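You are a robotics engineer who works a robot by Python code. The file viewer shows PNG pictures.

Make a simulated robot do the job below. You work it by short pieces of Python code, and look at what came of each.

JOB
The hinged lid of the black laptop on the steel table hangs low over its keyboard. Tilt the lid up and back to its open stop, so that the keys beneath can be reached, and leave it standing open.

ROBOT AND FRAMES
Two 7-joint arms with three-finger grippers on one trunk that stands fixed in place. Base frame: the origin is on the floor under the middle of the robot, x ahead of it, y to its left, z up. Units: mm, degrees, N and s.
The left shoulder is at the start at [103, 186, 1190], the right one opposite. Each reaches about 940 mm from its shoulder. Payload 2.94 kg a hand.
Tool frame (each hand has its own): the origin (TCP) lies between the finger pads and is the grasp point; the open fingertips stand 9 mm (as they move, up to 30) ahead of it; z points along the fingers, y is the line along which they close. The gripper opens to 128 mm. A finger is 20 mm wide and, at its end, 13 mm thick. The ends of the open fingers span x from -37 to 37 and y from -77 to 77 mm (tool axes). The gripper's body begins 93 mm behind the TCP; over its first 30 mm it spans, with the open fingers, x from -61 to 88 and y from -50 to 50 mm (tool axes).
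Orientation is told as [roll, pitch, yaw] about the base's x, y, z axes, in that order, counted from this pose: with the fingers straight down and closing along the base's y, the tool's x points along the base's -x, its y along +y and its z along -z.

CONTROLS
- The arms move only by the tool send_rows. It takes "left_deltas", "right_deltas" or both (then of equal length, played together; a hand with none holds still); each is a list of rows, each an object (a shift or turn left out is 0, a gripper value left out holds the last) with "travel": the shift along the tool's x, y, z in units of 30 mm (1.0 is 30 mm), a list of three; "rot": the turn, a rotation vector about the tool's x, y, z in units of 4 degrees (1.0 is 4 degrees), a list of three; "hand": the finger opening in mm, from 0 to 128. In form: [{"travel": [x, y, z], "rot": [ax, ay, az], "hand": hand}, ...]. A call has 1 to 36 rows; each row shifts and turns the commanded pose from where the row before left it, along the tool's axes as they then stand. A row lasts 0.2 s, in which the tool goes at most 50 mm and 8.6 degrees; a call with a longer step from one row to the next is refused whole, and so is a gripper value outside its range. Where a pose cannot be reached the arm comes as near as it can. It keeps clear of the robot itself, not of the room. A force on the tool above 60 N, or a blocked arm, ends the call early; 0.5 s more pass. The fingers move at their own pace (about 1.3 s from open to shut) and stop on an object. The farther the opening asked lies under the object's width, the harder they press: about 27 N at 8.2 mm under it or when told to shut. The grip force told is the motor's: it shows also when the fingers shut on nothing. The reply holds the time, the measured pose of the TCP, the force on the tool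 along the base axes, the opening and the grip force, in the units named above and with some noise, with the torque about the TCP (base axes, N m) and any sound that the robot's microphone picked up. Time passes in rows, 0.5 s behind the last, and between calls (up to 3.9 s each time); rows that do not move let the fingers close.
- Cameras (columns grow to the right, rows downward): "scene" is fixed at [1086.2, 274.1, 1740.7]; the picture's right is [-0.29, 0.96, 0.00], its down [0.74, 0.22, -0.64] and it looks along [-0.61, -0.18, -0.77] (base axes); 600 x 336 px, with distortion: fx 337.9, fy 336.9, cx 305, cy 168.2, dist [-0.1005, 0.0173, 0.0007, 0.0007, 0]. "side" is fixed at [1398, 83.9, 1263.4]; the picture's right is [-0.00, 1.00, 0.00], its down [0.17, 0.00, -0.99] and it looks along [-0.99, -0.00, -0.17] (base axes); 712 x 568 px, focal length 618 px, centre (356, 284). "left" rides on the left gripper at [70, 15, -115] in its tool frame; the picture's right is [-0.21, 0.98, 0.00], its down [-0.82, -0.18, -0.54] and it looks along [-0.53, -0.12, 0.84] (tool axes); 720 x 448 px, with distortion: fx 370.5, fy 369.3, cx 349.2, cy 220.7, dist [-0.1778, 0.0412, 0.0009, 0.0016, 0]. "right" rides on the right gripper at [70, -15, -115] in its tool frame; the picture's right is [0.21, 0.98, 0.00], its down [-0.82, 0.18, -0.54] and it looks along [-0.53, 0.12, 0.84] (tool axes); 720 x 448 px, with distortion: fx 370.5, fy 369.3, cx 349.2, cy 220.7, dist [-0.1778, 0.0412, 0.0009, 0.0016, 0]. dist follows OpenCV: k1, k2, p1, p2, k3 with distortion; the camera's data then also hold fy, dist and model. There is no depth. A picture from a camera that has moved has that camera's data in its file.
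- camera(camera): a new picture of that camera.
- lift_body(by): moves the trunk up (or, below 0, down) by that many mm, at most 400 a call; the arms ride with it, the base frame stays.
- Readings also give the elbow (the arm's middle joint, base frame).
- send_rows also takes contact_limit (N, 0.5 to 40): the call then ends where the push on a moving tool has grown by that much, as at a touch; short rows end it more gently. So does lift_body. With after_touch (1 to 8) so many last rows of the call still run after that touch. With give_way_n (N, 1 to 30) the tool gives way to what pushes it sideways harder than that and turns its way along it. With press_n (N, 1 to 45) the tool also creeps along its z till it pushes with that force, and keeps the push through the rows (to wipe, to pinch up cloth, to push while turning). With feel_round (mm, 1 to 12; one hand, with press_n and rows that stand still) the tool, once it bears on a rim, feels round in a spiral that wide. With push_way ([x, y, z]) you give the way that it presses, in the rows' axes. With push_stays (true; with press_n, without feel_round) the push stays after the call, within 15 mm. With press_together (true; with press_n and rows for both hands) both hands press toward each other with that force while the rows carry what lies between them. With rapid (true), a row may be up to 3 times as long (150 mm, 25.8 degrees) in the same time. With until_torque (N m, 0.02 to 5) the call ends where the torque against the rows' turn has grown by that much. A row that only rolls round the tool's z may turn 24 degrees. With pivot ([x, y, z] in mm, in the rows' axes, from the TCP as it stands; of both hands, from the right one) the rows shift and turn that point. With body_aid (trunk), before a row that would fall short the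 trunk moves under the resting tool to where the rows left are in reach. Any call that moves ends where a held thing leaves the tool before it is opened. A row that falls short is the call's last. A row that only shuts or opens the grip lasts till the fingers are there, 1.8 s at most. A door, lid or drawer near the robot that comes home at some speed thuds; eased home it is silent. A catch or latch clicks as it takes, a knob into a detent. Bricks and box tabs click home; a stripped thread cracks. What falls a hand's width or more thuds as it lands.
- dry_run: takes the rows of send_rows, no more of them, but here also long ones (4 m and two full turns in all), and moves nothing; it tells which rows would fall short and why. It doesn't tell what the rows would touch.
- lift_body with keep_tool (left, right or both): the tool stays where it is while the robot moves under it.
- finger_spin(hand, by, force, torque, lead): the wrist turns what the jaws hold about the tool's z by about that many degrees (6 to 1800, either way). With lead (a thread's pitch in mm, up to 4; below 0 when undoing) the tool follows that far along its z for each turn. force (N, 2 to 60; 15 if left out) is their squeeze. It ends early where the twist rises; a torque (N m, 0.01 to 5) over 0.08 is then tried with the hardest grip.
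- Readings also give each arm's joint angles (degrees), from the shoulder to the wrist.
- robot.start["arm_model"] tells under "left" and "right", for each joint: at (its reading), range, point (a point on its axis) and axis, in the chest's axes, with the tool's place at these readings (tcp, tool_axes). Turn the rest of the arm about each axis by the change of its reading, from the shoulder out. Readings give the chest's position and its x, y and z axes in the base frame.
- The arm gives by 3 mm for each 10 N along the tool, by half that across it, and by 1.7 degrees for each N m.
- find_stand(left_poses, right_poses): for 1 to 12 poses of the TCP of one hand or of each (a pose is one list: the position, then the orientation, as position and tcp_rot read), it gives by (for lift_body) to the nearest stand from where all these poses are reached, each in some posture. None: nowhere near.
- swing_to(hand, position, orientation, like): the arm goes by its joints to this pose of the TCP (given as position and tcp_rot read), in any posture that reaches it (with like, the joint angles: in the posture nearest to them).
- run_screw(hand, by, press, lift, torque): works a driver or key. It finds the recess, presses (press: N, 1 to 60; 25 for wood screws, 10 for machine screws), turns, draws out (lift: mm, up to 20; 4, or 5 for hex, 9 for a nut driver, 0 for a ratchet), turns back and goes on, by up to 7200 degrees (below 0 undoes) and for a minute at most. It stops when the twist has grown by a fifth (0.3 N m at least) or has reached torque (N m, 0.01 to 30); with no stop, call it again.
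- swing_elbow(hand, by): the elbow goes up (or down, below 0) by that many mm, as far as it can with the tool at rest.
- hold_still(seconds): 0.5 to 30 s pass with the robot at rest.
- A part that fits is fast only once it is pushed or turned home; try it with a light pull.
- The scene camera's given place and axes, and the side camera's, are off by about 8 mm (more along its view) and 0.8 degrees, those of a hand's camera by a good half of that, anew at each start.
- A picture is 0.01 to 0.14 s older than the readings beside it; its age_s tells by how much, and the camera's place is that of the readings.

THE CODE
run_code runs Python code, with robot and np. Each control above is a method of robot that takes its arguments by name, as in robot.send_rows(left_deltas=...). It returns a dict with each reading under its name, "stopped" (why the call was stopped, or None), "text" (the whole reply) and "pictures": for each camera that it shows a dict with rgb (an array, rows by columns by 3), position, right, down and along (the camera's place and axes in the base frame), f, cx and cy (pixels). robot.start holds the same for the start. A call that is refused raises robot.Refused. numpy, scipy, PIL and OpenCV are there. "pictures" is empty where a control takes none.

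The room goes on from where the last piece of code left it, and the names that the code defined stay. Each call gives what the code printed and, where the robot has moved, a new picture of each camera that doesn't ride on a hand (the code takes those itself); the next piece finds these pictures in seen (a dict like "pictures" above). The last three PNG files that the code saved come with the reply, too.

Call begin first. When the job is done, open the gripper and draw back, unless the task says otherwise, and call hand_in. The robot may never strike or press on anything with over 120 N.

Request:
begin()

```text
The code runs in /workdir/runs/start0.
time_s: 0.0
left_position: [416.6, 254.3, 1276.8]
left_tcp_rot: [-0.2, 0.0, -0.1]
left_force: [-0.8, 0.3, 0.0]
left_torque: [0.01, -0.01, -0.02]
left_finger_gap: 128.0
left_grip_force: 0.1
left_joint angles: [166.1, 94.2, -90.9, 109.2, -50.7, 115.2, -123.8]
left_elbow: [230.7, 485.6, 1352.4]
right_position: [478.9, -99.3, 1340.2]
right_tcp_rot: [0.0, 0.0, 0.0]
right_force: [0.1, -1.0, -0.2]
right_torque: [0.0, 0.03, -0.05]
right_finger_gap: 127.9
right_grip_force: 0.0
right_joint angles: [161.0, 66.5, -81.3, 88.2, -50.2, 115.2, -114.6]
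right_elbow: [333.1, -357.6, 1417.6]
trunk travel left (down, up): [-375.0, 172.0]
chest position: [62.1, -1.1, 1168.8]
chest axes: [[0.861, -0.0002, -0.5085], [0.0002, 1.0, 0.0], [0.5085, -0.0001, 0.861]]
at 0 s; pictures: scene, side
```

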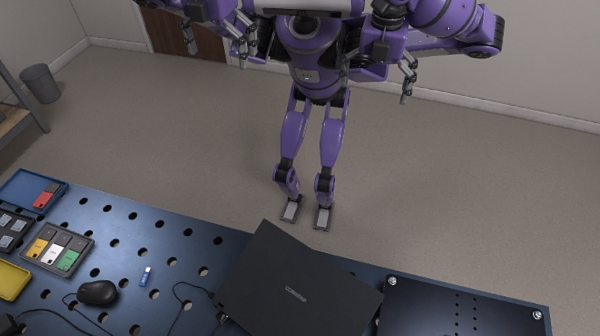

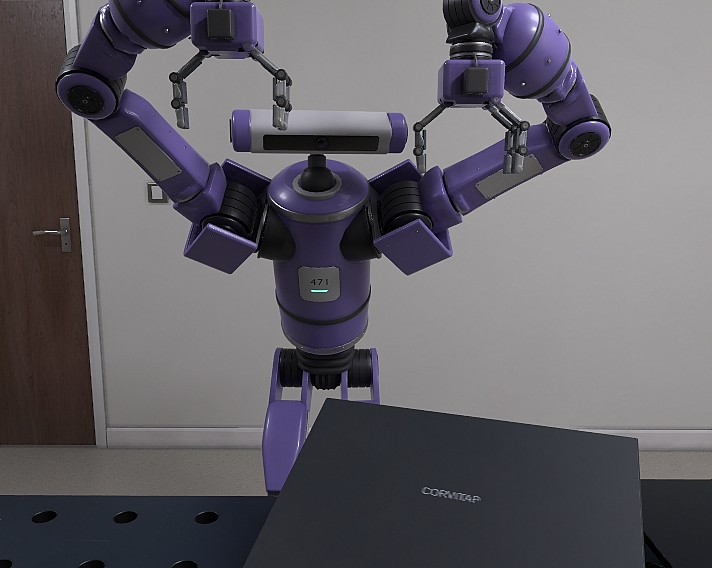

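```python
from PIL import Image
import cv2
print(robot.start.keys())
def save(p,name,s=1):
    im=Image.fromarray(p['rgb'])
    if s!=1: im=im.resize((int(im.width*s),int(im.height*s)),Image.LANCZOS)
    im.save(name)
L=robot.camera(camera='left'); R=robot.camera(camera='right')
print(L['text'])
pl=L['pictures']['left']; pr=R['pictures']['right']
print({k:v for k,v in pl.items() if k!='rgb'})
save(pl,'l.png',1.5); save(pr,'r.png',1.5)
save(robot.start['pictures']['scene'],'s.png',2.5)
print({k:v for k,v in robot.start['pictures']['scene'].items() if k!='rgb'})
print(robot.start['arm_model'])
```

```text
dict_keys(['stopped', 'text', 'time_s', 'left_position', 'left_tcp_rot', 'left_force', 'left_torque', 'left_finger_gap', 'left_grip_force', 'left_joint angles', 'left_elbow', 'right_position', 'right_tcp_rot', 'right_force', 'right_torque', 'right_finger_gap', 'right_grip_force', 'right_joint angles', 'right_elbow', 'trunk travel left (down, up)', 'chest position', 'chest axes', 'pictures', 'arm_model'])
taken
{'position': array([ 346.2,  269.3, 1392.6]), 'right': array([ 0.213 ,  0.9771, -0.0021]), 'down': array([ 0.8222, -0.178 ,  0.5406]), 'along': array([ 0.5279, -0.1169, -0.8413]), 'f': 370.5, 'cx': 349.2, 'cy': 220.7, 'fy': 369.3, 'dist': array([-0.1778,  0.0412,  0.0009,  0.0016,  0.    ]), 'model': 'radial', 'age_s': 0.119}
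{'position': array([1086.2,  274.1, 1740.7]), 'right': array([-0.2885,  0.9575,  0.    ]), 'down': array([ 0.7394,  0.2228, -0.6353]), 'along': array([-0.6083, -0.1833, -0.7723]), 'f': 337.9, 'cx': 305.0, 'cy': 168.2, 'fy': 336.9, 'dist': array([-0.1005,  0.0173,  0.0007,  0.0007,  0.    ]), 'model': 'radial', 'age_s': 0.126}
{'left': {'at': [166.08, 94.18, -90.89, 109.21, -50.75, 115.16, -123.84], 'range': [[-66.0, 170.0], [-23.0, 147.0], [-147.0, 147.0], [2.0, 144.0], [-164.0, 164.0], [-115.0, 115.0], [-172.0, 172.0]], 'point': [[20.0, 125.6, 0.0], [25.2, 186.0, 40.6], [31.1, 280.6, 94.8], [52.7, 485.9, 247.4], [80.3, 425.7, 337.7], [130.1, 254.1, 480.1], [158.1, 254.0, 432.8]], 'axis': [[0.0, -0.9553, -0.2955], [-0.9706, -0.0711, 0.2299], [-0.0542, -0.8663, -0.4967], [0.9668, 0.0788, -0.2429], [-0.2179, 0.7509, -0.6234], [0.715, 0.5576, 0.4218], [-0.5087, 0.001, 0.861]], 'slides': [False, False, False, False, False, False, False], 'tcp': [251.2, 253.9, 275.2], 'tool_axes': [[-0.861, -0.0009, -0.5087], [-0.0003, 1.0, -0.0013], [0.5087, -0.001, -0.861]]}, 'right': {'at': [161.01, 66.53, -81.35, 88.23, -50.22, 115.16, -114.62], 'range': [[-66.0, 170.0], [-23.0, 147.0], [-147.0, 147.0], [2.0, 144.0], [-164.0, 164.0], [-115.0, 115.0], [-172.0, 172.0]], 'point': [[20.0, -125.6, 0.0], [27.0, -186.2, 40.1], [50.2, -245.4, 128.8], [107.4, -357.5, 352.6], [125.6, -286.8, 437.6], [150.3, -98.9, 565.2], [178.3, -98.9, 517.9]], 'axis': [[0.0, -0.9553, 0.2955], [0.9456, -0.0962, -0.3109], [0.212, -0.5426, 0.8128], [-0.9719, -0.0305, 0.2332], [0.1082, 0.8223, 0.5587], [-0.7823, 0.4172, -0.4625], [0.5092, 0.0007, -0.8607]], 'slides': [False, False, False, False, False, False, False], 'tcp': [271.5, -98.8, 360.4], 'tool_axes': [[-0.8607, 0.0006, -0.5092], [0.0002, 1.0, 0.0009], [0.5092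, 0.0007, -0.8607]]}}
at 0 s; pictures: l.png, r.png, s.png
```

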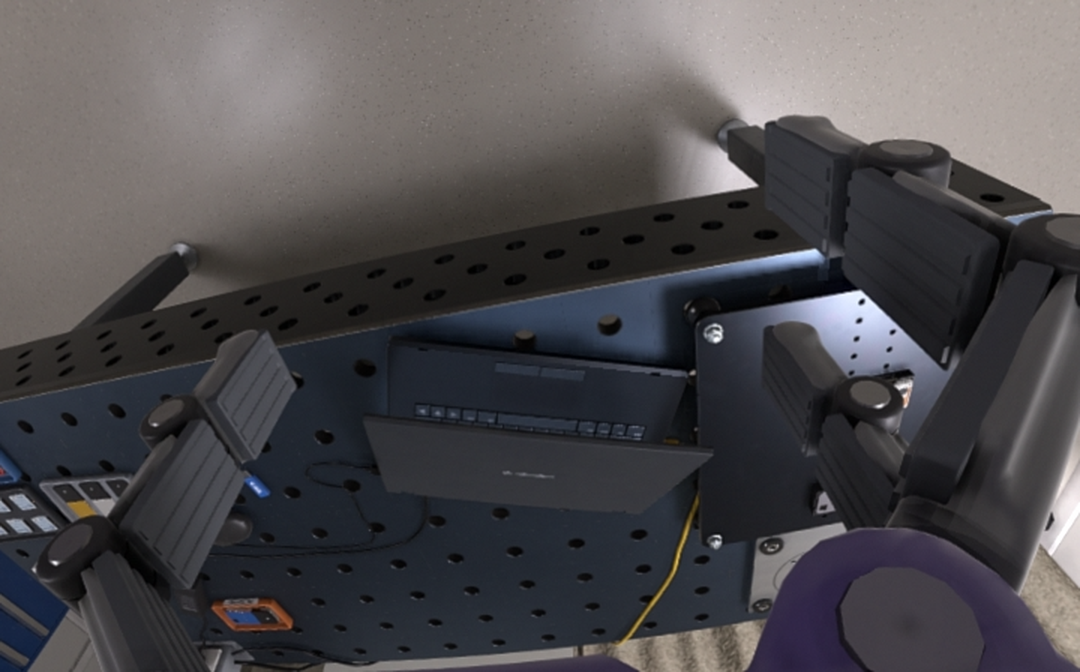

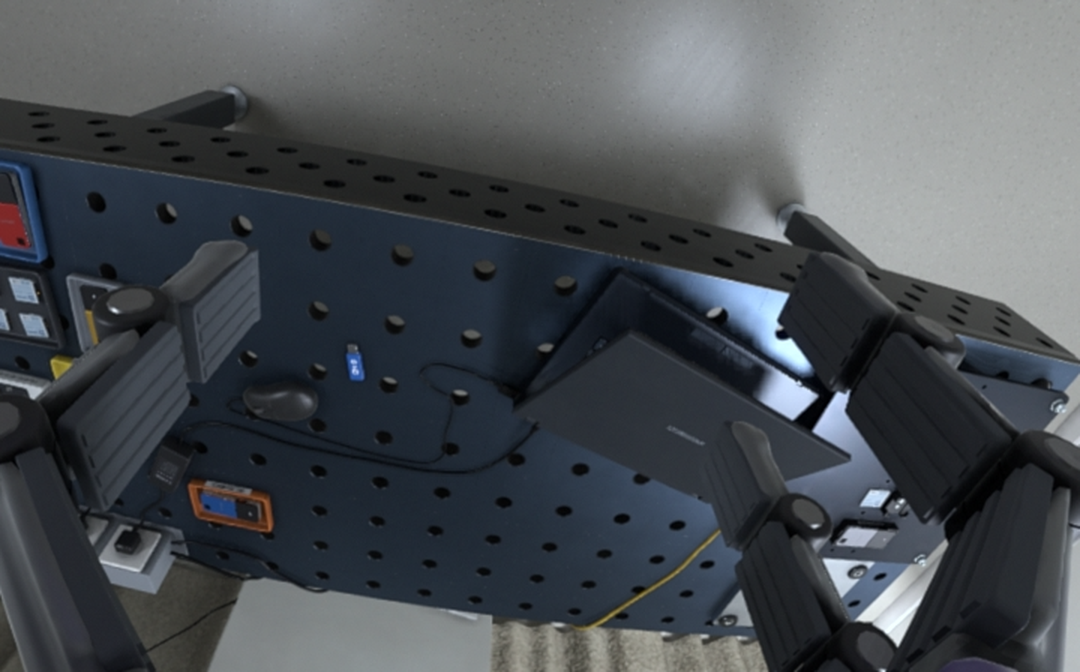

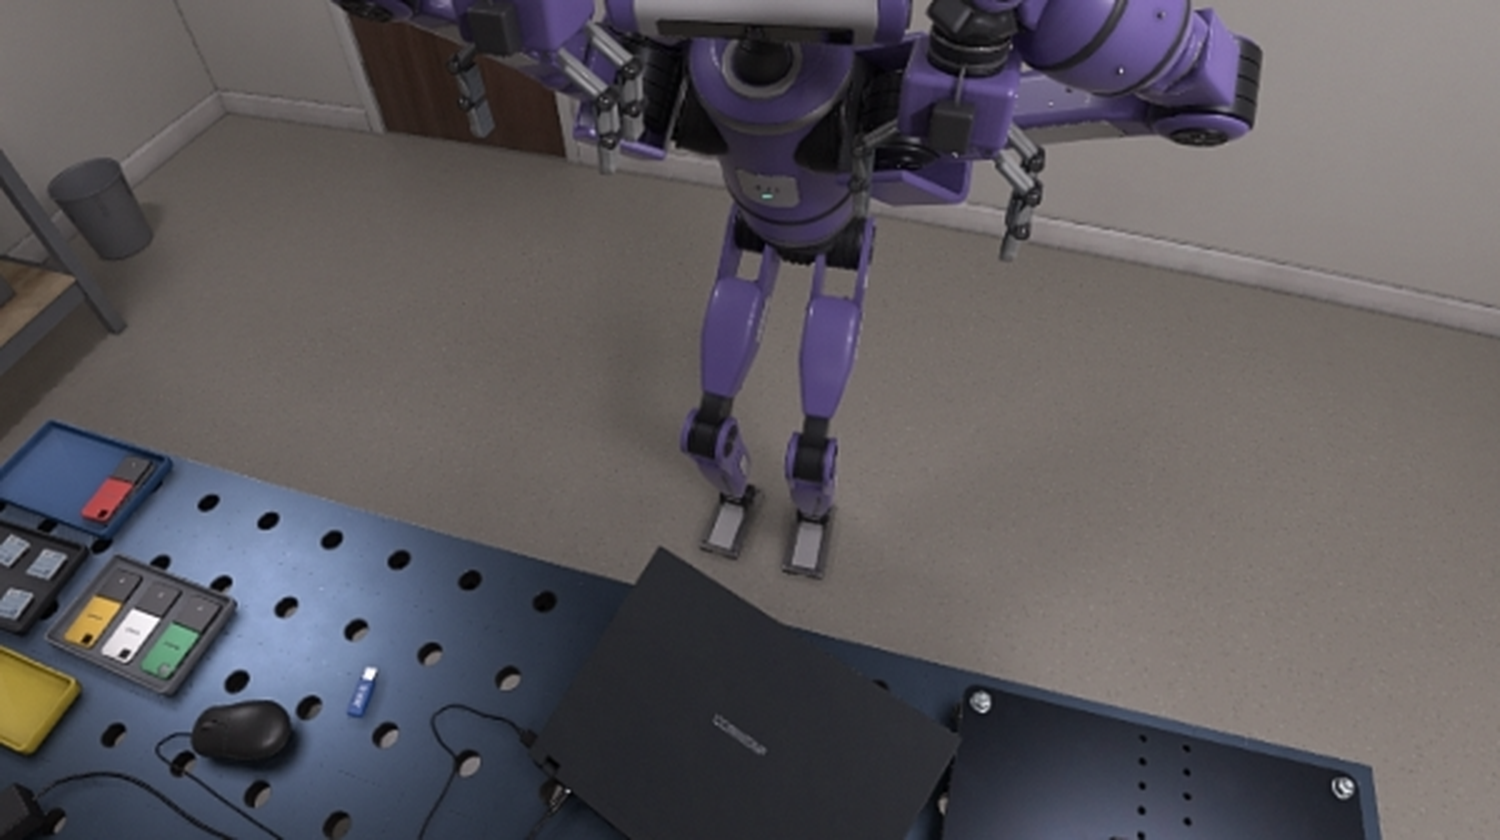

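```python
def Kd(p):
    K=np.array([[p['f'],0,p['cx']],[0,p.get('fy',p['f']),p['cy']],[0,0,1.]])
    d=np.array(p.get('dist',np.zeros(5)),float) if p.get('dist') is not None else np.zeros(5)
    return K,d
def ray(p,u,v):
    K,d=Kd(p)
    x=cv2.undistortPointsIter(np.array([[[u,v]]],float),K,d,None,None,(cv2.TERM_CRITERIA_COUNT|cv2.TERM_CRITERIA_EPS,100,1e-9))[0,0]
    r=x[0]*np.array(p['right'])+x[1]*np.array(p['down'])+np.array(p['along'])
    return np.array(p['position'],float), r/np.linalg.norm(r)
def proj(p,X):
    K,d=Kd(p)
    X=np.atleast_2d(X)-np.array(p['position'])
    Xc=np.stack([X@np.array(p['right']),X@np.array(p['down']),X@np.array(p['along'])],1)
    return cv2.projectPoints(Xc,np.zeros(3),np.zeros(3),K,d)[0][:,0]
def tri(obs):
    A=np.zeros((3,3));b=np.zeros(3)
    for p,u,v in obs:
        o,r=ray(p,u,v);M=np.eye(3)-np.outer(r,r);A+=M;b+=M@o
    X=np.linalg.solve(A,b)
    res=[np.round(proj(p,X)[0]-[u,v],1) for p,u,v in obs]
    return X.round(1),res
def onz(p,u,v,z):
    o,r=ray(p,u,v);return o+r*(z-o[2])/r[2]
sc=robot.start['pictures']['scene'];sd=robot.start['pictures']['side']
print('A',tri([(sc,660/2.5,547/2.5),(sd,326,398),(pl,362/1.5,416/1.5),(pr,632/1.5,333/1.5)]))
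print('B',tri([(sc,960/2.5,738/2.5),(sd,638,438),(pl,712/1.5,452/1.5),(pr,850/1.5,457/1.5)]))
print('C',tri([(sc,530/2.5,752/2.5),(pl,385/1.5,490/1.5),(pr,514/1.5,409/1.5)]))
print('E',tri([(pl,392/1.5,340/1.5),(pr,620/1.5,269/1.5)]))
print('F',tri([(pl,688/1.5,370/1.5),(pr,818/1.5,394/1.5)]))
print('usb',tri([(sc,362/2.5,695/2.5),(pl,257/1.5,486/1.5),(pr,355/1.5,364/1.5)]))
print('bolt',tri([(sc,980/2.5,701/2.5),(pl,713/1.5,333/1.5)]))
def crop(p,box,s,name,gain=1.0):
    a=p['rgb'].astype(float)/255
    a=(np.clip(a,0,1)**(1/gain)*255).astype(np.uint8)
    im=Image.fromarray(a).crop(box);im=im.resize((im.width*s,im.height*s),Image.BICUBIC);im.save(name)
crop(pl,(220,190,520,380),4,'l.png',1.6)
crop(pr,(320,150,620,380),4,'r.png',1.6)
```

```text
A (array([673.6,  44.4, 993.4]), [array([ 2. , -4.9]), array([0.6, 5.3]), array([6.6, 6.6]), array([-6.3, -3.3])])
B (array([789.2, 374.6, 996.1]), [array([ 2.9, -3.3]), array([0.2, 2.9]), array([2.9, 4.1]), array([-5.3, -2. ])])
C (array([888.3, -31.9, 884.4]), [array([ 0.1, -3. ]), array([6.9, 2. ]), array([-4.8, -2.3])])
E (array([653.4,  52.5, 883.5]), [array([1.4, 3.5]), array([ 0.1, -3.7])])
F (array([764.1, 374.2, 891.8]), [array([2. , 5.3]), array([-0.2, -4.8])])
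usb (array([ 884.2, -252.5,  850.4]), [array([-0.3, -2.4]), array([6. , 2.2]), array([-3.2, -3.1])])
bolt (array([710.6, 400.3, 886.1]), [array([1. , 0.1]), array([-1.6,  0.3])])
at 0 s; pictures: l.png, r.png
```

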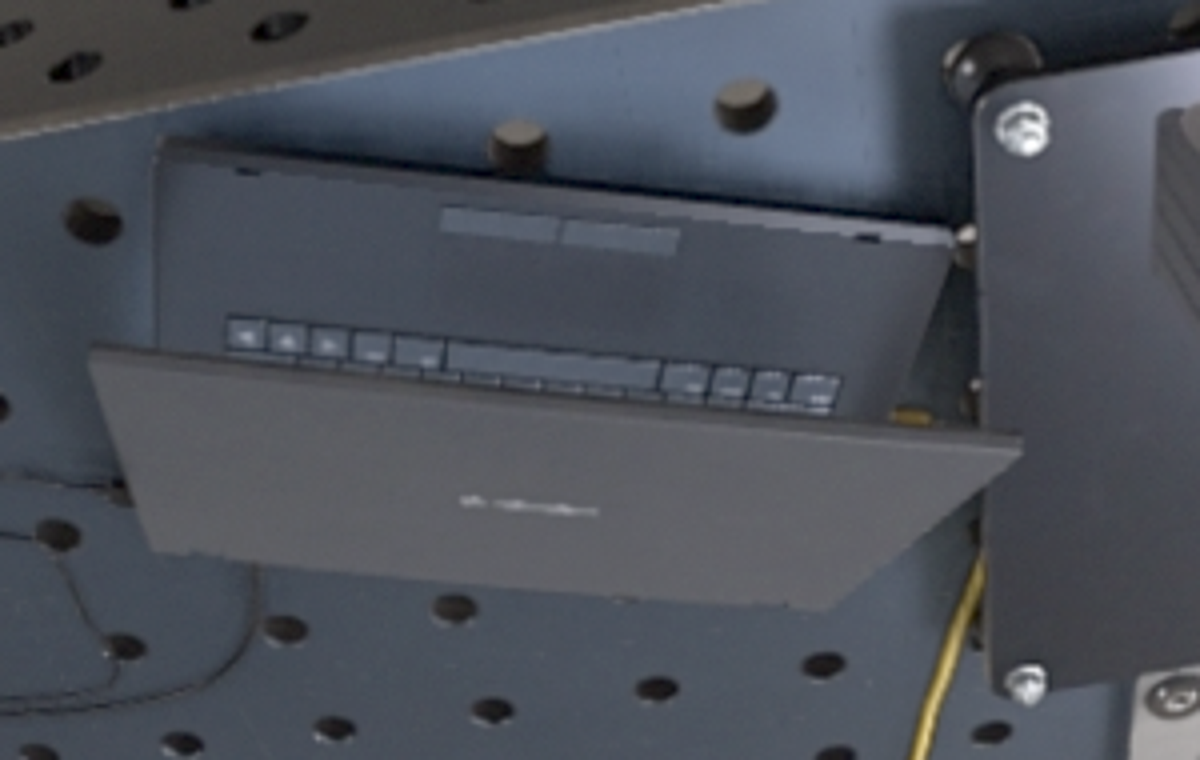

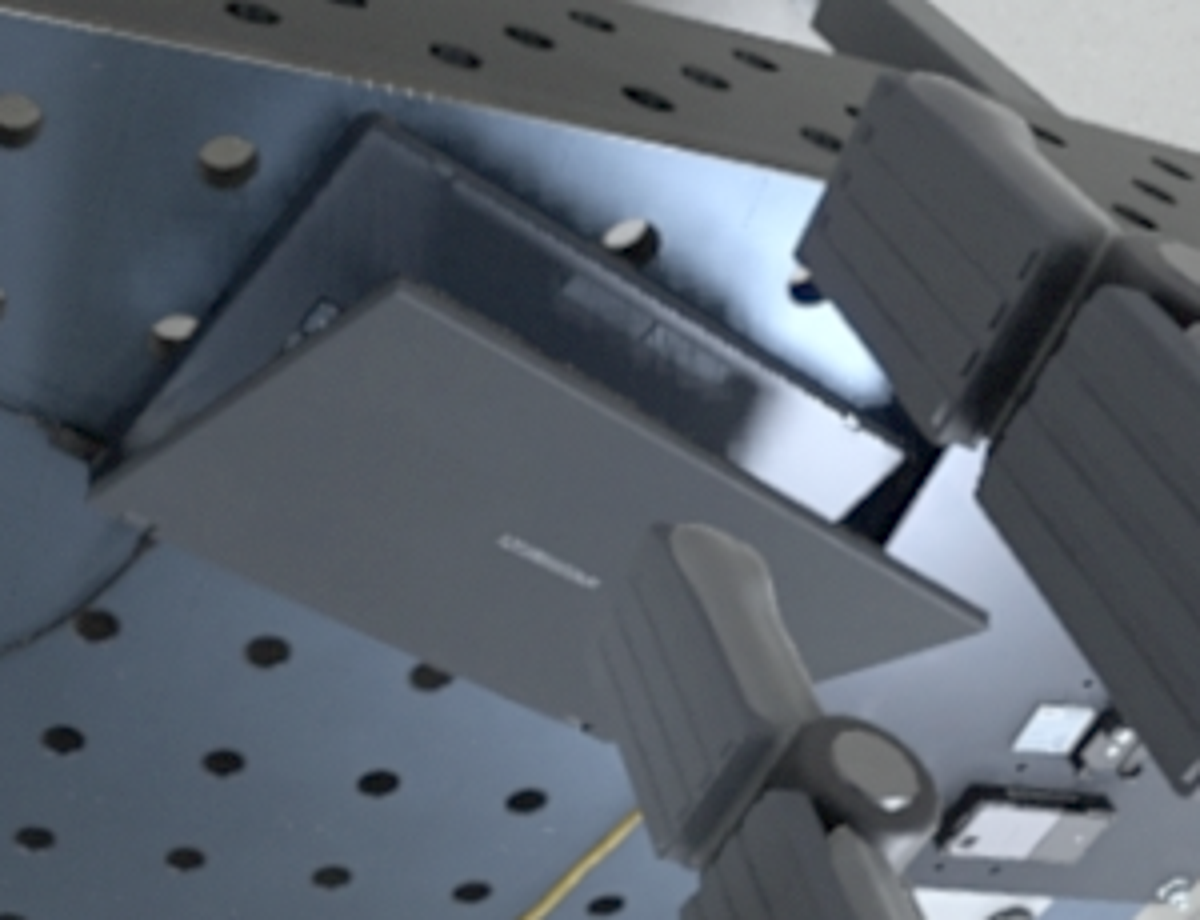

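```python
from scipy.spatial.transform import Rotation as Rot
R0=np.diag([-1.,1,-1])
def rpy2R(r): return Rot.from_euler('xyz',r,degrees=True).as_matrix()@R0
def R2rpy(R): return Rot.from_matrix(R@R0.T).as_euler('xyz',degrees=True)
H=np.array([946,133,880.]); a=np.array([0.33,0.944,0]);a/=np.linalg.norm(a); u=np.array([a[1],-a[0],0]); ez=np.array([0,0,1.])
def lidpt(th,r,s=0,n=0):
    t=np.radians(th); d=-np.cos(t)*u+np.sin(t)*ez; nn=np.sin(t)*u+np.cos(t)*ez
    return H+r*d+s*a+n*nn
def Rtool(pitch_down,yaw,roll=0):
    return rpy2R([0,-90+pitch_down,yaw])@Rot.from_euler('z',roll,degrees=True).as_matrix()
for hand in ['left','right']:
  for th in [26,60,90,110,125,135,150]:
    for roll in [0,180]:
        P=lidpt(th,240,0 if hand=='left' else -100,-15)
        pose=list(P)+list(R2rpy(Rtool(10,-10 if hand=='left' else 10,roll)))
        try:
            r=robot.find_stand(**{hand+'_poses':[[float(x) for x in pose]]})
            print(hand,th,roll,P.round(),r['text'][:200])
        except robot.Refused as e: print('ref',e)
```

```text
left 26 0 [736. 206. 972.] by: 0.0
left 26 180 [736. 206. 972.] by: 0.0
left 60 0 [ 820.  177. 1080.] by: 0.0
left 60 180 [ 820.  177. 1080.] by: 0.0
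left 90 0 [ 932.  138. 1120.] by: -100.0
left 90 180 [ 932.  138. 1120.] by: -100.0
left 110 0 [1010.  111. 1111.] by: -200.0
left 110 180 [1010.  111. 1111.] by: -200.0
left 125 0 [1064.   92. 1085.] by: None
left 125 180 [1064.   92. 1085.] by: None
left 135 0 [1096.   80. 1060.] by: None
left 135 180 [1096.   80. 1060.] by: None
left 150 0 [1135.   67. 1013.] by: None
left 150 180 [1135.   67. 1013.] by: None
right 26 0 [703. 112. 972.] by: 0.0
right 26 180 [703. 112. 972.] by: 0.0
right 60 0 [ 787.   82. 1080.] by: 0.0
right 60 180 [ 787.   82. 1080.] by: 0.0
right 90 0 [ 899.   44. 1120.] by: -100.0
right 90 180 [ 899.   44. 1120.] by: -100.0
right 110 0 [ 977.   16. 1111.] by: -200.0
right 110 180 [ 977.   16. 1111.] by: -200.0
right 125 0 [1031.   -3. 1085.] by: None
right 125 180 [1031.   -3. 1085.] by: None
right 135 0 [1063.  -14. 1060.] by: None
right 135 180 [1063.  -14. 1060.] by: None
right 150 0 [1102.  -28. 1013.] by: None
right 150 180 [1102.  -28. 1013.] by: None
at 0 s; pictures: scene, side
```

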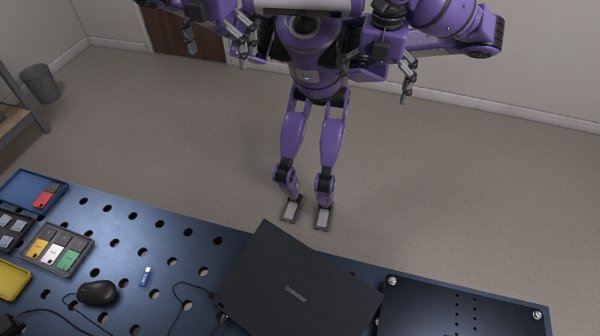

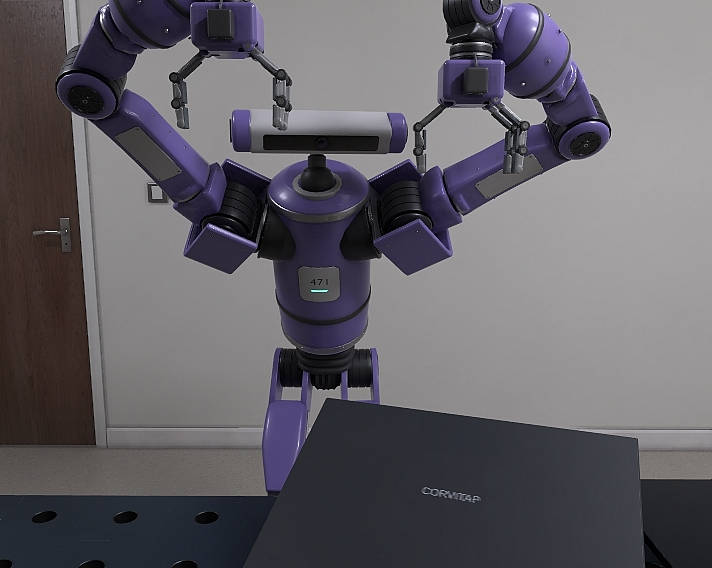

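```python
import time
def fs(hand,poses):
    r=robot.find_stand(**{hand+'_poses':[[float(x) for x in p] for p in poses]})
    return r.get('by')
t0=time.time()
for hand,y in [('right',-80),('left',-30),('left',100)]:
  for z in [960,1010,1060]:
    for pd in [0,12]:
        out=[]
        for x in [980,1010,1030,1050,1070,1090]:
            yaw=np.degrees(np.arctan2(y-(186 if hand=='left' else -186),x-130))
            out.append((x,fs(hand,[[x,y,z]+list(R2rpy(Rtool(pd,yaw,180)))])))
        print(hand,y,z,pd,out,round(time.time()-t0))
```

```text
solution.py:74: UserWarning: Gimbal lock detected. Setting third angle to zero since it is not possible to uniquely determine all angles.
right -80 960 0 [(980, -300.0), (1010, -300.0), (1030, -300.0), (1050, -300.0), (1070, -300.0), (1090, None)] 1
right -80 960 12 [(980, -300.0), (1010, -300.0), (1030, -300.0), (1050, -300.0), (1070, None), (1090, None)] 2
right -80 1010 0 [(980, -300.0), (1010, -300.0), (1030, -300.0), (1050, -300.0), (1070, None), (1090, None)] 3
right -80 1010 12 [(980, -300.0), (1010, -300.0), (1030, -300.0), (1050, -300.0), (1070, None), (1090, None)] 4
right -80 1060 0 [(980, -300.0), (1010, -300.0), (1030, -300.0), (1050, -300.0), (1070, None), (1090, None)] 5
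right -80 1060 12 [(980, -200.0), (1010, -200.0), (1030, -200.0), (1050, None), (1070, None), (1090, None)] 6
left -30 960 0 [(980, -300.0), (1010, -300.0), (1030, -300.0), (1050, -300.0), (1070, None), (1090, None)] 8
left -30 960 12 [(980, -300.0), (1010, -300.0), (1030, -300.0), (1050, None), (1070, None), (1090, None)] 9
left -30 1010 0 [(980, -300.0), (1010, -300.0), (1030, -300.0), (1050, None), (1070, None), (1090, None)] 10
left -30 1010 12 [(980, -300.0), (1010, -300.0), (1030, -300.0), (1050, None), (1070, None), (1090, None)] 11
left -30 1060 0 [(980, -300.0), (1010, -300.0), (1030, -300.0), (1050, None), (1070, None), (1090, None)] 12
left -30 1060 12 [(980, -200.0), (1010, -200.0), (1030, None), (1050, None), (1070, None), (1090, None)] 13
left 100 960 0 [(980, -300.0), (1010, -300.0), (1030, -300.0), (1050, -300.0), (1070, -300.0), (1090, None)] 14
left 100 960 12 [(980, -300.0), (1010, -300.0), (1030, -300.0), (1050, -300.0), (1070, None), (1090, None)] 15
left 100 1010 0 [(980, -300.0), (1010, -300.0), (1030, -300.0), (1050, -300.0), (1070, -300.0), (1090, None)] 16
left 100 1010 12 [(980, -300.0), (1010, -300.0), (1030, -300.0), (1050, -300.0), (1070, None), (1090, None)] 17
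left 100 1060 0 [(980, -300.0), (1010, -300.0), (1030, -300.0), (1050, -300.0), (1070, None), (1090, None)] 18
left 100 1060 12 [(980, -200.0), (1010, -200.0), (1030, -200.0), (1050, None), (1070, None), (1090, None)] 19
at 0 s; pictures: scene, side
```

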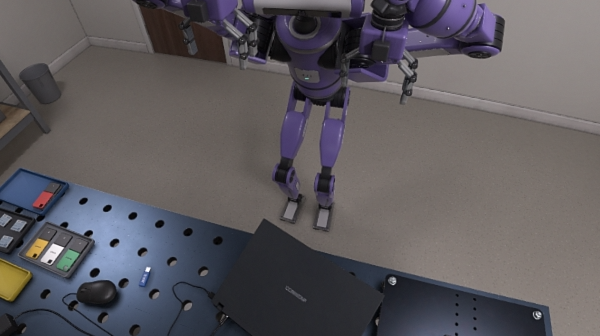

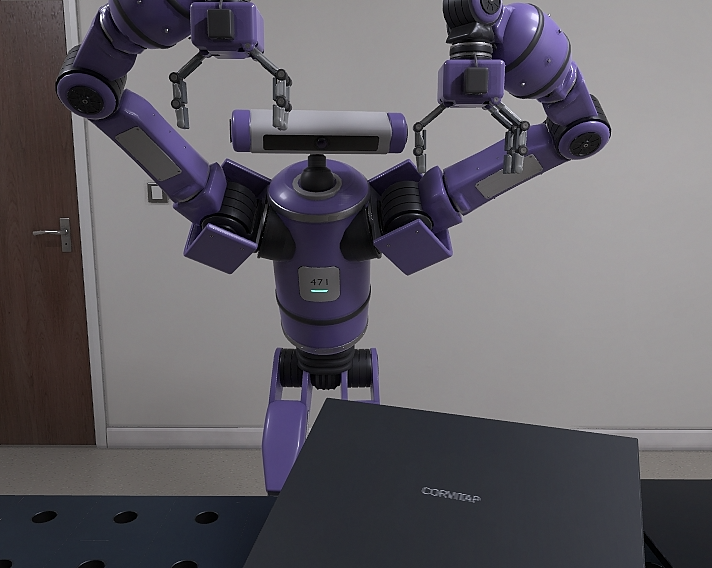

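```python
from scipy.optimize import least_squares
AM=robot.start['arm_model']
def fk(hand,q,st):
    m=AM[hand];R=np.eye(3);t=np.zeros(3);pts=[]
    for i in range(7):
        p=np.array(m['point'][i]);ax=np.array(m['axis'][i]);ax=ax/np.linalg.norm(ax)
        pts.append(R@p+t)
        Ri=Rot.from_rotvec(ax*np.radians(q[i]-m['at'][i])).as_matrix()
        t=R@(p-Ri@p)+t;R=R@Ri
    C=np.array(st['chest axes']).T;c=np.array(st['chest position'])
    P=C@(R@np.array(m['tcp'])+t)+c
    Rt=C@R@np.array(m['tool_axes']).T
    return P,Rt,[C@p+c for p in pts]
st=robot.start
for h in ['left','right']:
    P,Rt,pts=fk(h,st[h+'_joint angles'],st);print(P.round(1),Rt.round(2).tolist(),np.round(pts).tolist())
def ik(hand,P,R,st,q0,w=0.02):
    rg=np.array(AM[hand]['range']);mid=rg.mean(1);half=(rg[:,1]-rg[:,0])/2
    def f(q):
        p,r,_=fk(hand,q,st)
        return np.r_[p-P,Rot.from_matrix(R.T@r).as_rotvec()*300,w*100*((q-mid)/half)**2]
    s=least_squares(f,np.clip(q0,rg[:,0]+.1,rg[:,1]-.1),bounds=(rg[:,0],rg[:,1]))
    return s.x,np.linalg.norm(s.fun[:6]),np.max(np.abs(s.x-mid)/half)
import warnings;warnings.filterwarnings('ignore')
rng=np.random.default_rng(0)
def iks(hand,P,R,st,n=12):
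    rg=np.array(AM[hand]['range']);out=[]
    for i in range(n):
        q,e,m=ik(hand,np.array(P,float),R,st,rng.uniform(rg[:,0],rg[:,1]))
        if e<2 and not any(np.abs(q-o[0]).max()<15 for o in out): out.append((q,m,fk(hand,q,st)[2][3]))
    return out
for h,P,R in [('left',[540,330,1070],Rtool(5,-25,180)),('right',[600,20,1050],Rtool(5,0,90)),('right',[600,20,1050],Rtool(5,0,-90)),('right',[600,20,1050],Rtool(5,0,180))]:
    print(h,P,R[:,0].round(2))
    for q,m,e in iks(h,P,R,st): print('  ',q.round(),round(m,2),e.round())
```

```text
[ 418.1  252.9 1278.1] [[-1.0, -0.0, -0.0], [-0.0, 1.0, -0.0], [0.0, -0.0, -1.0]] [[79.0, 124.0, 1159.0], [104.0, 185.0, 1191.0], [137.0, 280.0, 1235.0], [233.0, 485.0, 1355.0], [303.0, 425.0, 1419.0], [418.0, 253.0, 1516.0], [418.0, 253.0, 1461.0]]
[ 478.9  -99.8 1341.2] [[-1.0, 0.0, 0.0], [0.0, 1.0, 0.0], [-0.0, 0.0, -1.0]] [[79.0, -127.0, 1159.0], [106.0, -187.0, 1190.0], [171.0, -246.0, 1254.0], [334.0, -358.0, 1418.0], [393.0, -288.0, 1482.0], [479.0, -100.0, 1579.0], [479.0, -100.0, 1524.0]]
left [540, 330, 1070] [ 0.08 -0.04  1.  ]
   [   2.   56.   36.  132. -100.   27.  -11.] 0.83 [ 17. 509. 978.]
   [-21.  78.  39. 130. -42.  -3. -58.] 0.81 [  15.  557. 1134.]
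   [-22.  79.  39. 130. 128.   3. 132.] 0.81 [  16.  557. 1139.]
   [ 58. 128. -68. 134. -81. -44.  -3.] 0.86 [ 114.  510. 1342.]
right [600, 20, 1050] [-0.  1. -0.]
   [ 52.   7. -32. 130. 139.  78. -56.] 0.85 [ 246. -178.  823.]
   [ 50.   3. -29. 130. -42. -74. 120.] 0.8 [ 227. -156.  817.]
right [600, 20, 1050] [-0. -1. -0.]
   [ 55.  11. -34. 130. -40. -81. -52.] 0.8 [ 264. -197.  831.]
   [ 49.   1. -28. 130. 138.  73. 118.] 0.84 [ 218. -146.  816.]
right [600, 20, 1050] [0.09 0.   1.  ]
   [ 52.   6. -31. 130. 139.  77.  33.] 0.85 [ 243. -174.  822.]
   [  64.   23.  -43.  131.  -34.  -91. -129.] 0.81 [ 327. -254.  877.]
   [ 139.   38. -119.  131. -164.  108.  136.] 1.0 [ 456. -213. 1296.]
at 0 s; pictures: none, as the robot has not moved
```

```python
def show(r):
    print(r['text'])
def path(hand,q1,st,n=8):
    q0=np.array(st[hand+'_joint angles'])
    for t in np.linspace(0,1,n):
        p,R,pts=fk(hand,q0+(np.array(q1)-q0)*t,st);print('   ',p.round(),pts[3].round())
P=np.array([540,360,1180.]);R=Rtool(10,-25,180)
for q,m,e in iks('left',P,R,st): print('  ',q.round(),round(m,2),e.round())
q,e,m=ik('left',P,R,st,np.array([58,128,-68,134,-81,-44,-3.]));print(q.round(),e,m);path('left',q,st)
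q,e,m=ik('left',P,R,st,np.array([2,56,36,132,-100,27,-11.]));print(q.round(),e,m);path('left',q,st)
P=np.array([580,-150,1180.]);R=Rtool(10,10,180)
for q,m,e in iks('right',P,R,st): print('  ',q.round(),round(m,2),e.round());path('right',q,st,6)
```

```text
[  79.  141.  -70.  130. -107.  -23.   36.] 0.93 [  25.  482. 1369.]
   [ 130.  139. -101.  131.  145.  -10.  133.] 0.91 [  -2.  530. 1234.]
   [ 166.   33.  121.  130.  -67. -110.   36.] 0.96 [ 370.  207. 1441.]
   [116. 138. -93. 131.   9.   9. -89.] 0.9 [  -0.  522. 1271.]
   [-27.  79.  66. 127. 104. -19. 172.] 1.0 [   9.  557. 1167.]
   [ 46.  41.  55. 129.  76. -89. 172.] 1.0 [229. 421. 901.]
   [  0.  70.  55. 128. -88.  38.  -2.] 0.77 [  44.  548. 1062.]
[  79.  141.  -70.  130. -107.  -23.   36.] 0.02367194268140458 0.9339372988635315
    [ 418.  253. 1278.] [ 233.  485. 1355.]
    [ 487.  250. 1221.] [ 218.  509. 1316.]
    [ 545.  270. 1180.] [ 189.  527. 1288.]
    [ 586.  307. 1155.] [ 150.  538. 1274.]
    [ 604.  349. 1148.] [ 108.  539. 1277.]
    [ 600.  379. 1155.] [  70.  530. 1296.]
    [ 577.  384. 1169.] [  40.  511. 1328.]
    [ 540.  360. 1180.] [  25.  482. 1369.]
[  0.  70.  55. 128. -88.  38.  -2.] 0.015725538436036867 0.7689143084931231
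    [ 418.  253. 1278.] [ 233.  485. 1355.]
    [ 465.  198. 1234.] [ 276.  479. 1325.]
    [ 499.  148. 1192.] [ 306.  481. 1272.]
    [ 523.  117. 1163.] [ 312.  492. 1205.]
    [ 544.  121. 1151.] [ 286.  509. 1136.]
    [ 563.  168. 1149.] [ 227.  528. 1080.]
    [ 566.  256. 1156.] [ 142.  543. 1051.]
    [ 540.  360. 1180.] [  44.  548. 1062.]
   [ -9. 125.  47. 144.  19. -61. -71.] 0.99 [ 226. -485. 1333.]
    [ 479. -100. 1341.] [ 334. -358. 1418.]
    [ 494.  -36. 1296.] [ 349. -443. 1291.]
    [ 529.  -65. 1339.] [ 280. -511. 1220.]
    [ 572. -127. 1359.] [ 199. -540. 1233.]
    [ 600. -152. 1307.] [ 175. -526. 1294.]
    [ 580. -150. 1180.] [ 226. -485. 1333.]
   [ -14.  124.   53.  143. -161.   62.  107.] 0.99 [ 229. -489. 1323.]
    [ 479. -100. 1341.] [ 334. -358. 1418.]
    [ 573. -174. 1222.] [ 351. -443. 1287.]
    [ 615. -298. 1156.] [ 281. -512. 1214.]
    [ 612. -392. 1171.] [ 198. -542. 1228.]
    [ 611. -342. 1216.] [ 175. -528. 1289.]
    [ 580. -150. 1180.] [ 229. -489. 1323.]
at 0 s; pictures: none, as the robot has not moved
```

```python
fl=lambda v:[float(x) for x in v]
P=np.array([540,360,1150.]);R=Rtool(10,-25,180)
q,e,m=ik('left',P,R,st,np.array([2,56,36,132,-100,27,-11.]));print(q.round(),e,m)
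st=robot.swing_to(hand='left',position=fl(P),orientation=fl(R2rpy(R)),like=fl(q));show(st)
p1=robot.camera(camera='left')['pictures']['left'];crop(p1,(0,0,720,448),2,'l.png',1.3)
```

```text
[ -1.  68.  51. 128. -89.  35.  -5.] 0.01661351782275741 0.7787972899987062
time_s: 7.5
left_position: [539.5, 359.0, 1150.8]
left_tcp_rot: [0.5, 79.8, 155.6]
left_force: [0.3, -0.3, 0.2]
left_torque: [0.0, -0.02, -0.01]
left_finger_gap: 128.0
left_grip_force: 0.1
left_joint angles: [-26.9, 78.8, 61.7, 127.4, -78.0, 15.6, -9.1]
left_elbow: [8.4, 557.4, 1158.5]
right_position: [478.4, -99.3, 1340.9]
right_tcp_rot: [0.1, -0.1, 0.0]
right_force: [-0.5, 0.6, -0.6]
right_torque: [-0.04, 0.01, 0.02]
right_finger_gap: 127.9
right_grip_force: 0.1
right_joint angles: [161.5, 66.4, -81.5, 87.9, -50.1, 115.3, -114.7]
right_elbow: [331.5, -355.5, 1413.9]
trunk travel left (down, up): [-375.0, 172.0]
chest position: [61.6, 0.6, 1165.6]
chest axes: [[0.86, 0.0, -0.5103], [0.0, 1.0, 0.0001], [0.5103, -0.0001, 0.86]]
at 7 s; pictures: scene, side, l.png
```

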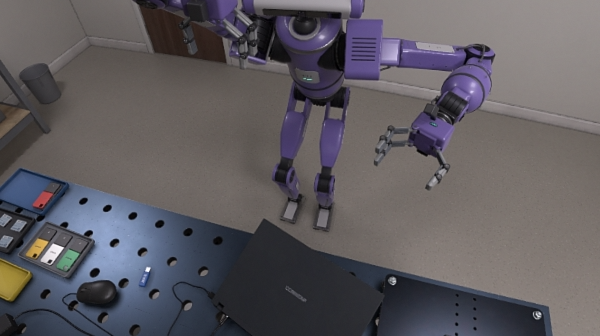

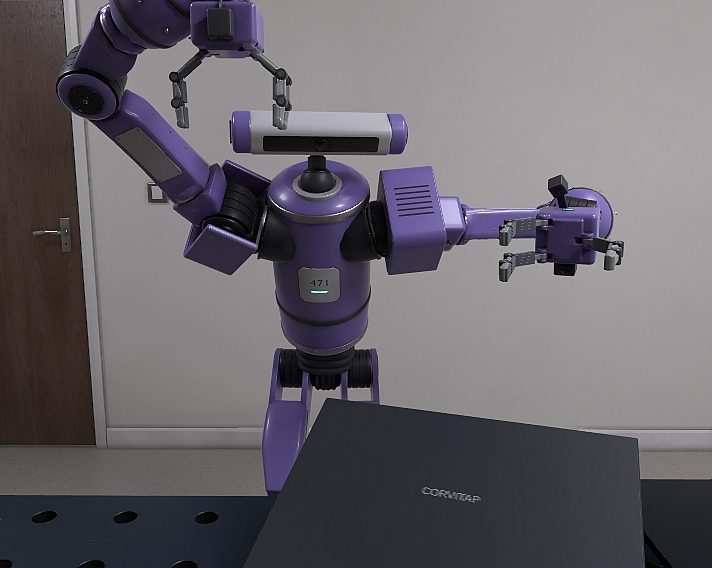

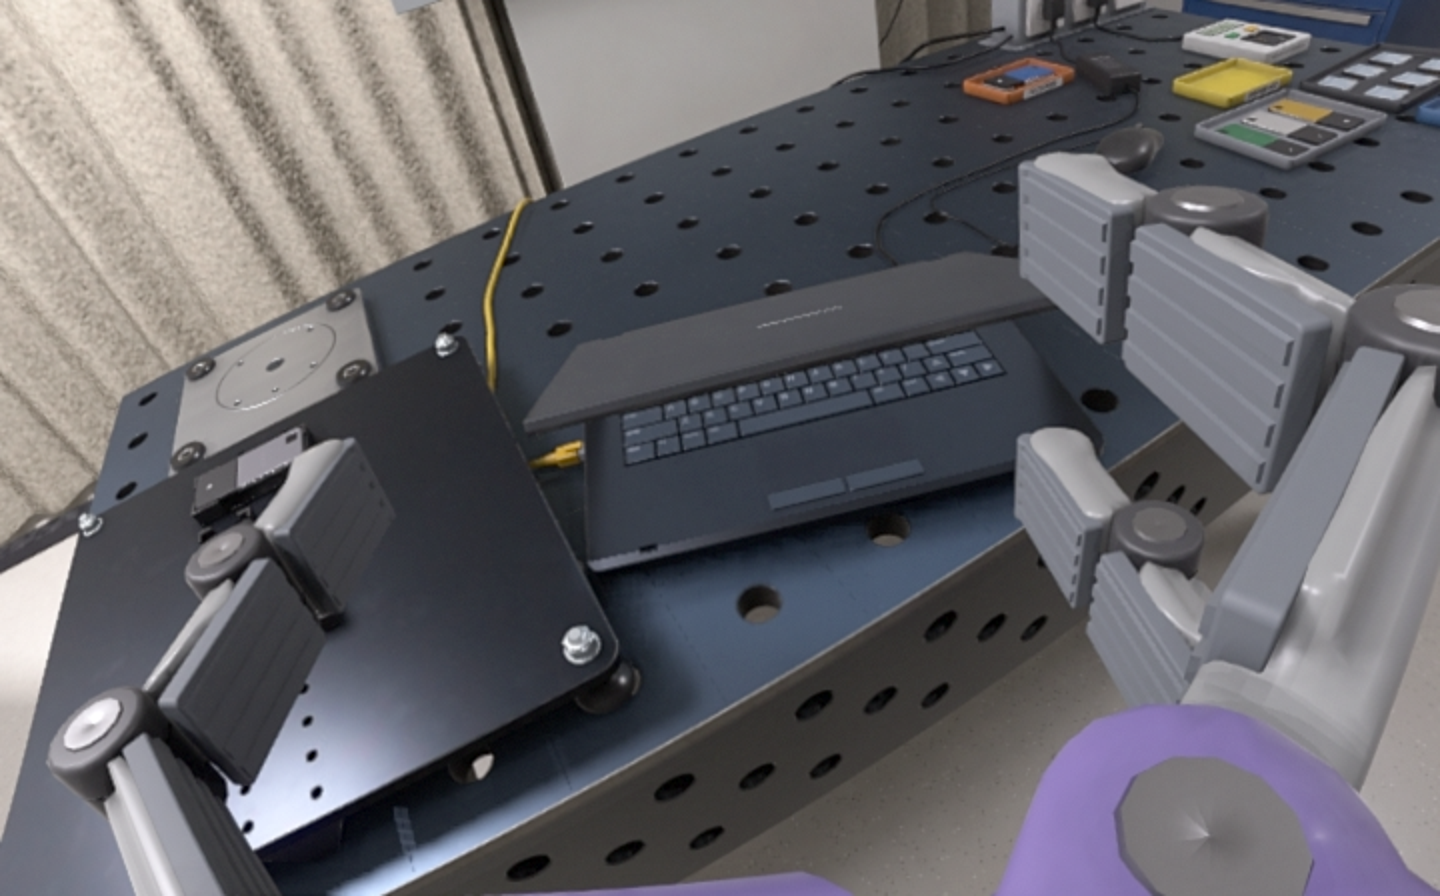

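```python
def pose(hand,s=None):
    s=s or st
    return np.array(s[hand+'_position'],float),rpy2R(s[hand+'_tcp_rot'])
def rows_between(P0,R0_,P1,R1,step=25,astep=5):
    rv=Rot.from_matrix(R0_.T@R1).as_rotvec()
    n=int(max(1,np.ceil(np.linalg.norm(P1-P0)/step),np.ceil(np.degrees(np.linalg.norm(rv))/astep)))
    rows=[];Rc=R0_.copy()
    for i in range(n):
        rows.append({'travel':fl(Rc.T@((P1-P0)/n)/30),'rot':fl(np.degrees(rv)/n/4)})
        Rc=Rc@Rot.from_rotvec(rv/n).as_matrix()
    return rows
def brief(r,hand):
    print('t',r['time_s'],'stop',r['stopped'],hand,r[hand+'_position'],r[hand+'_tcp_rot'],'F',r[hand+'_force'],'T',r[hand+'_torque'],'gap',r[hand+'_finger_gap'],'q',r[hand+'_joint angles'],'el',r[hand+'_elbow'])
def goto(hand,P,R=None,step=25,astep=5,grip=None,dry=False,**kw):
    global st
    P0,Rc=pose(hand)
    if R is None:R=Rc
    rows=rows_between(P0,Rc,np.array(P,float),R,step,astep)
    if grip is not None:
        for r in rows:r['hand']=grip
    if dry:
        print(robot.dry_run(**{hand+'_deltas':rows})['text']);return
    for i in range(0,len(rows),36):
        st=robot.send_rows(**{hand+'_deltas':rows[i:i+36]},**kw)
        if st['stopped']:break
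    brief(st,hand)
    return st
def cam(c): return robot.camera(camera=c)['pictures'][c]
goto('left',[580,250,1060],Rtool(-8,-22,180))
p2=cam('left');crop(p2,(0,0,720,448),2,'l.png',1.3)
goto('left',[590,240,950],Rtool(-15,-22,180))
p3=cam('left');crop(p3,(0,0,720,448),2,'l2.png',1.5)
```

```text
t 9.3 stop None left [580.6, 251.7, 1059.3] [179.7, 82.0, -22.5] F [0.6, -0.3, -1.1] T [0.03, -0.01, -0.03] gap 128.0 q [16.6, 46.7, 14.6, 133.0, -146.0, 17.4, 17.2] el [71.3, 462.8, 901.0]
t 10.9 stop None left [591.1, 240.5, 951.7] [-179.1, 74.9, -21.2] F [-0.8, -0.4, -0.4] T [0.03, 0.0, -0.01] gap 128.0 q [15.8, 42.2, -0.3, 117.3, -139.5, -9.4, -2.0] el [59.5, 437.8, 878.7]
at 11 s; pictures: scene, side, l.png, l2.png
```

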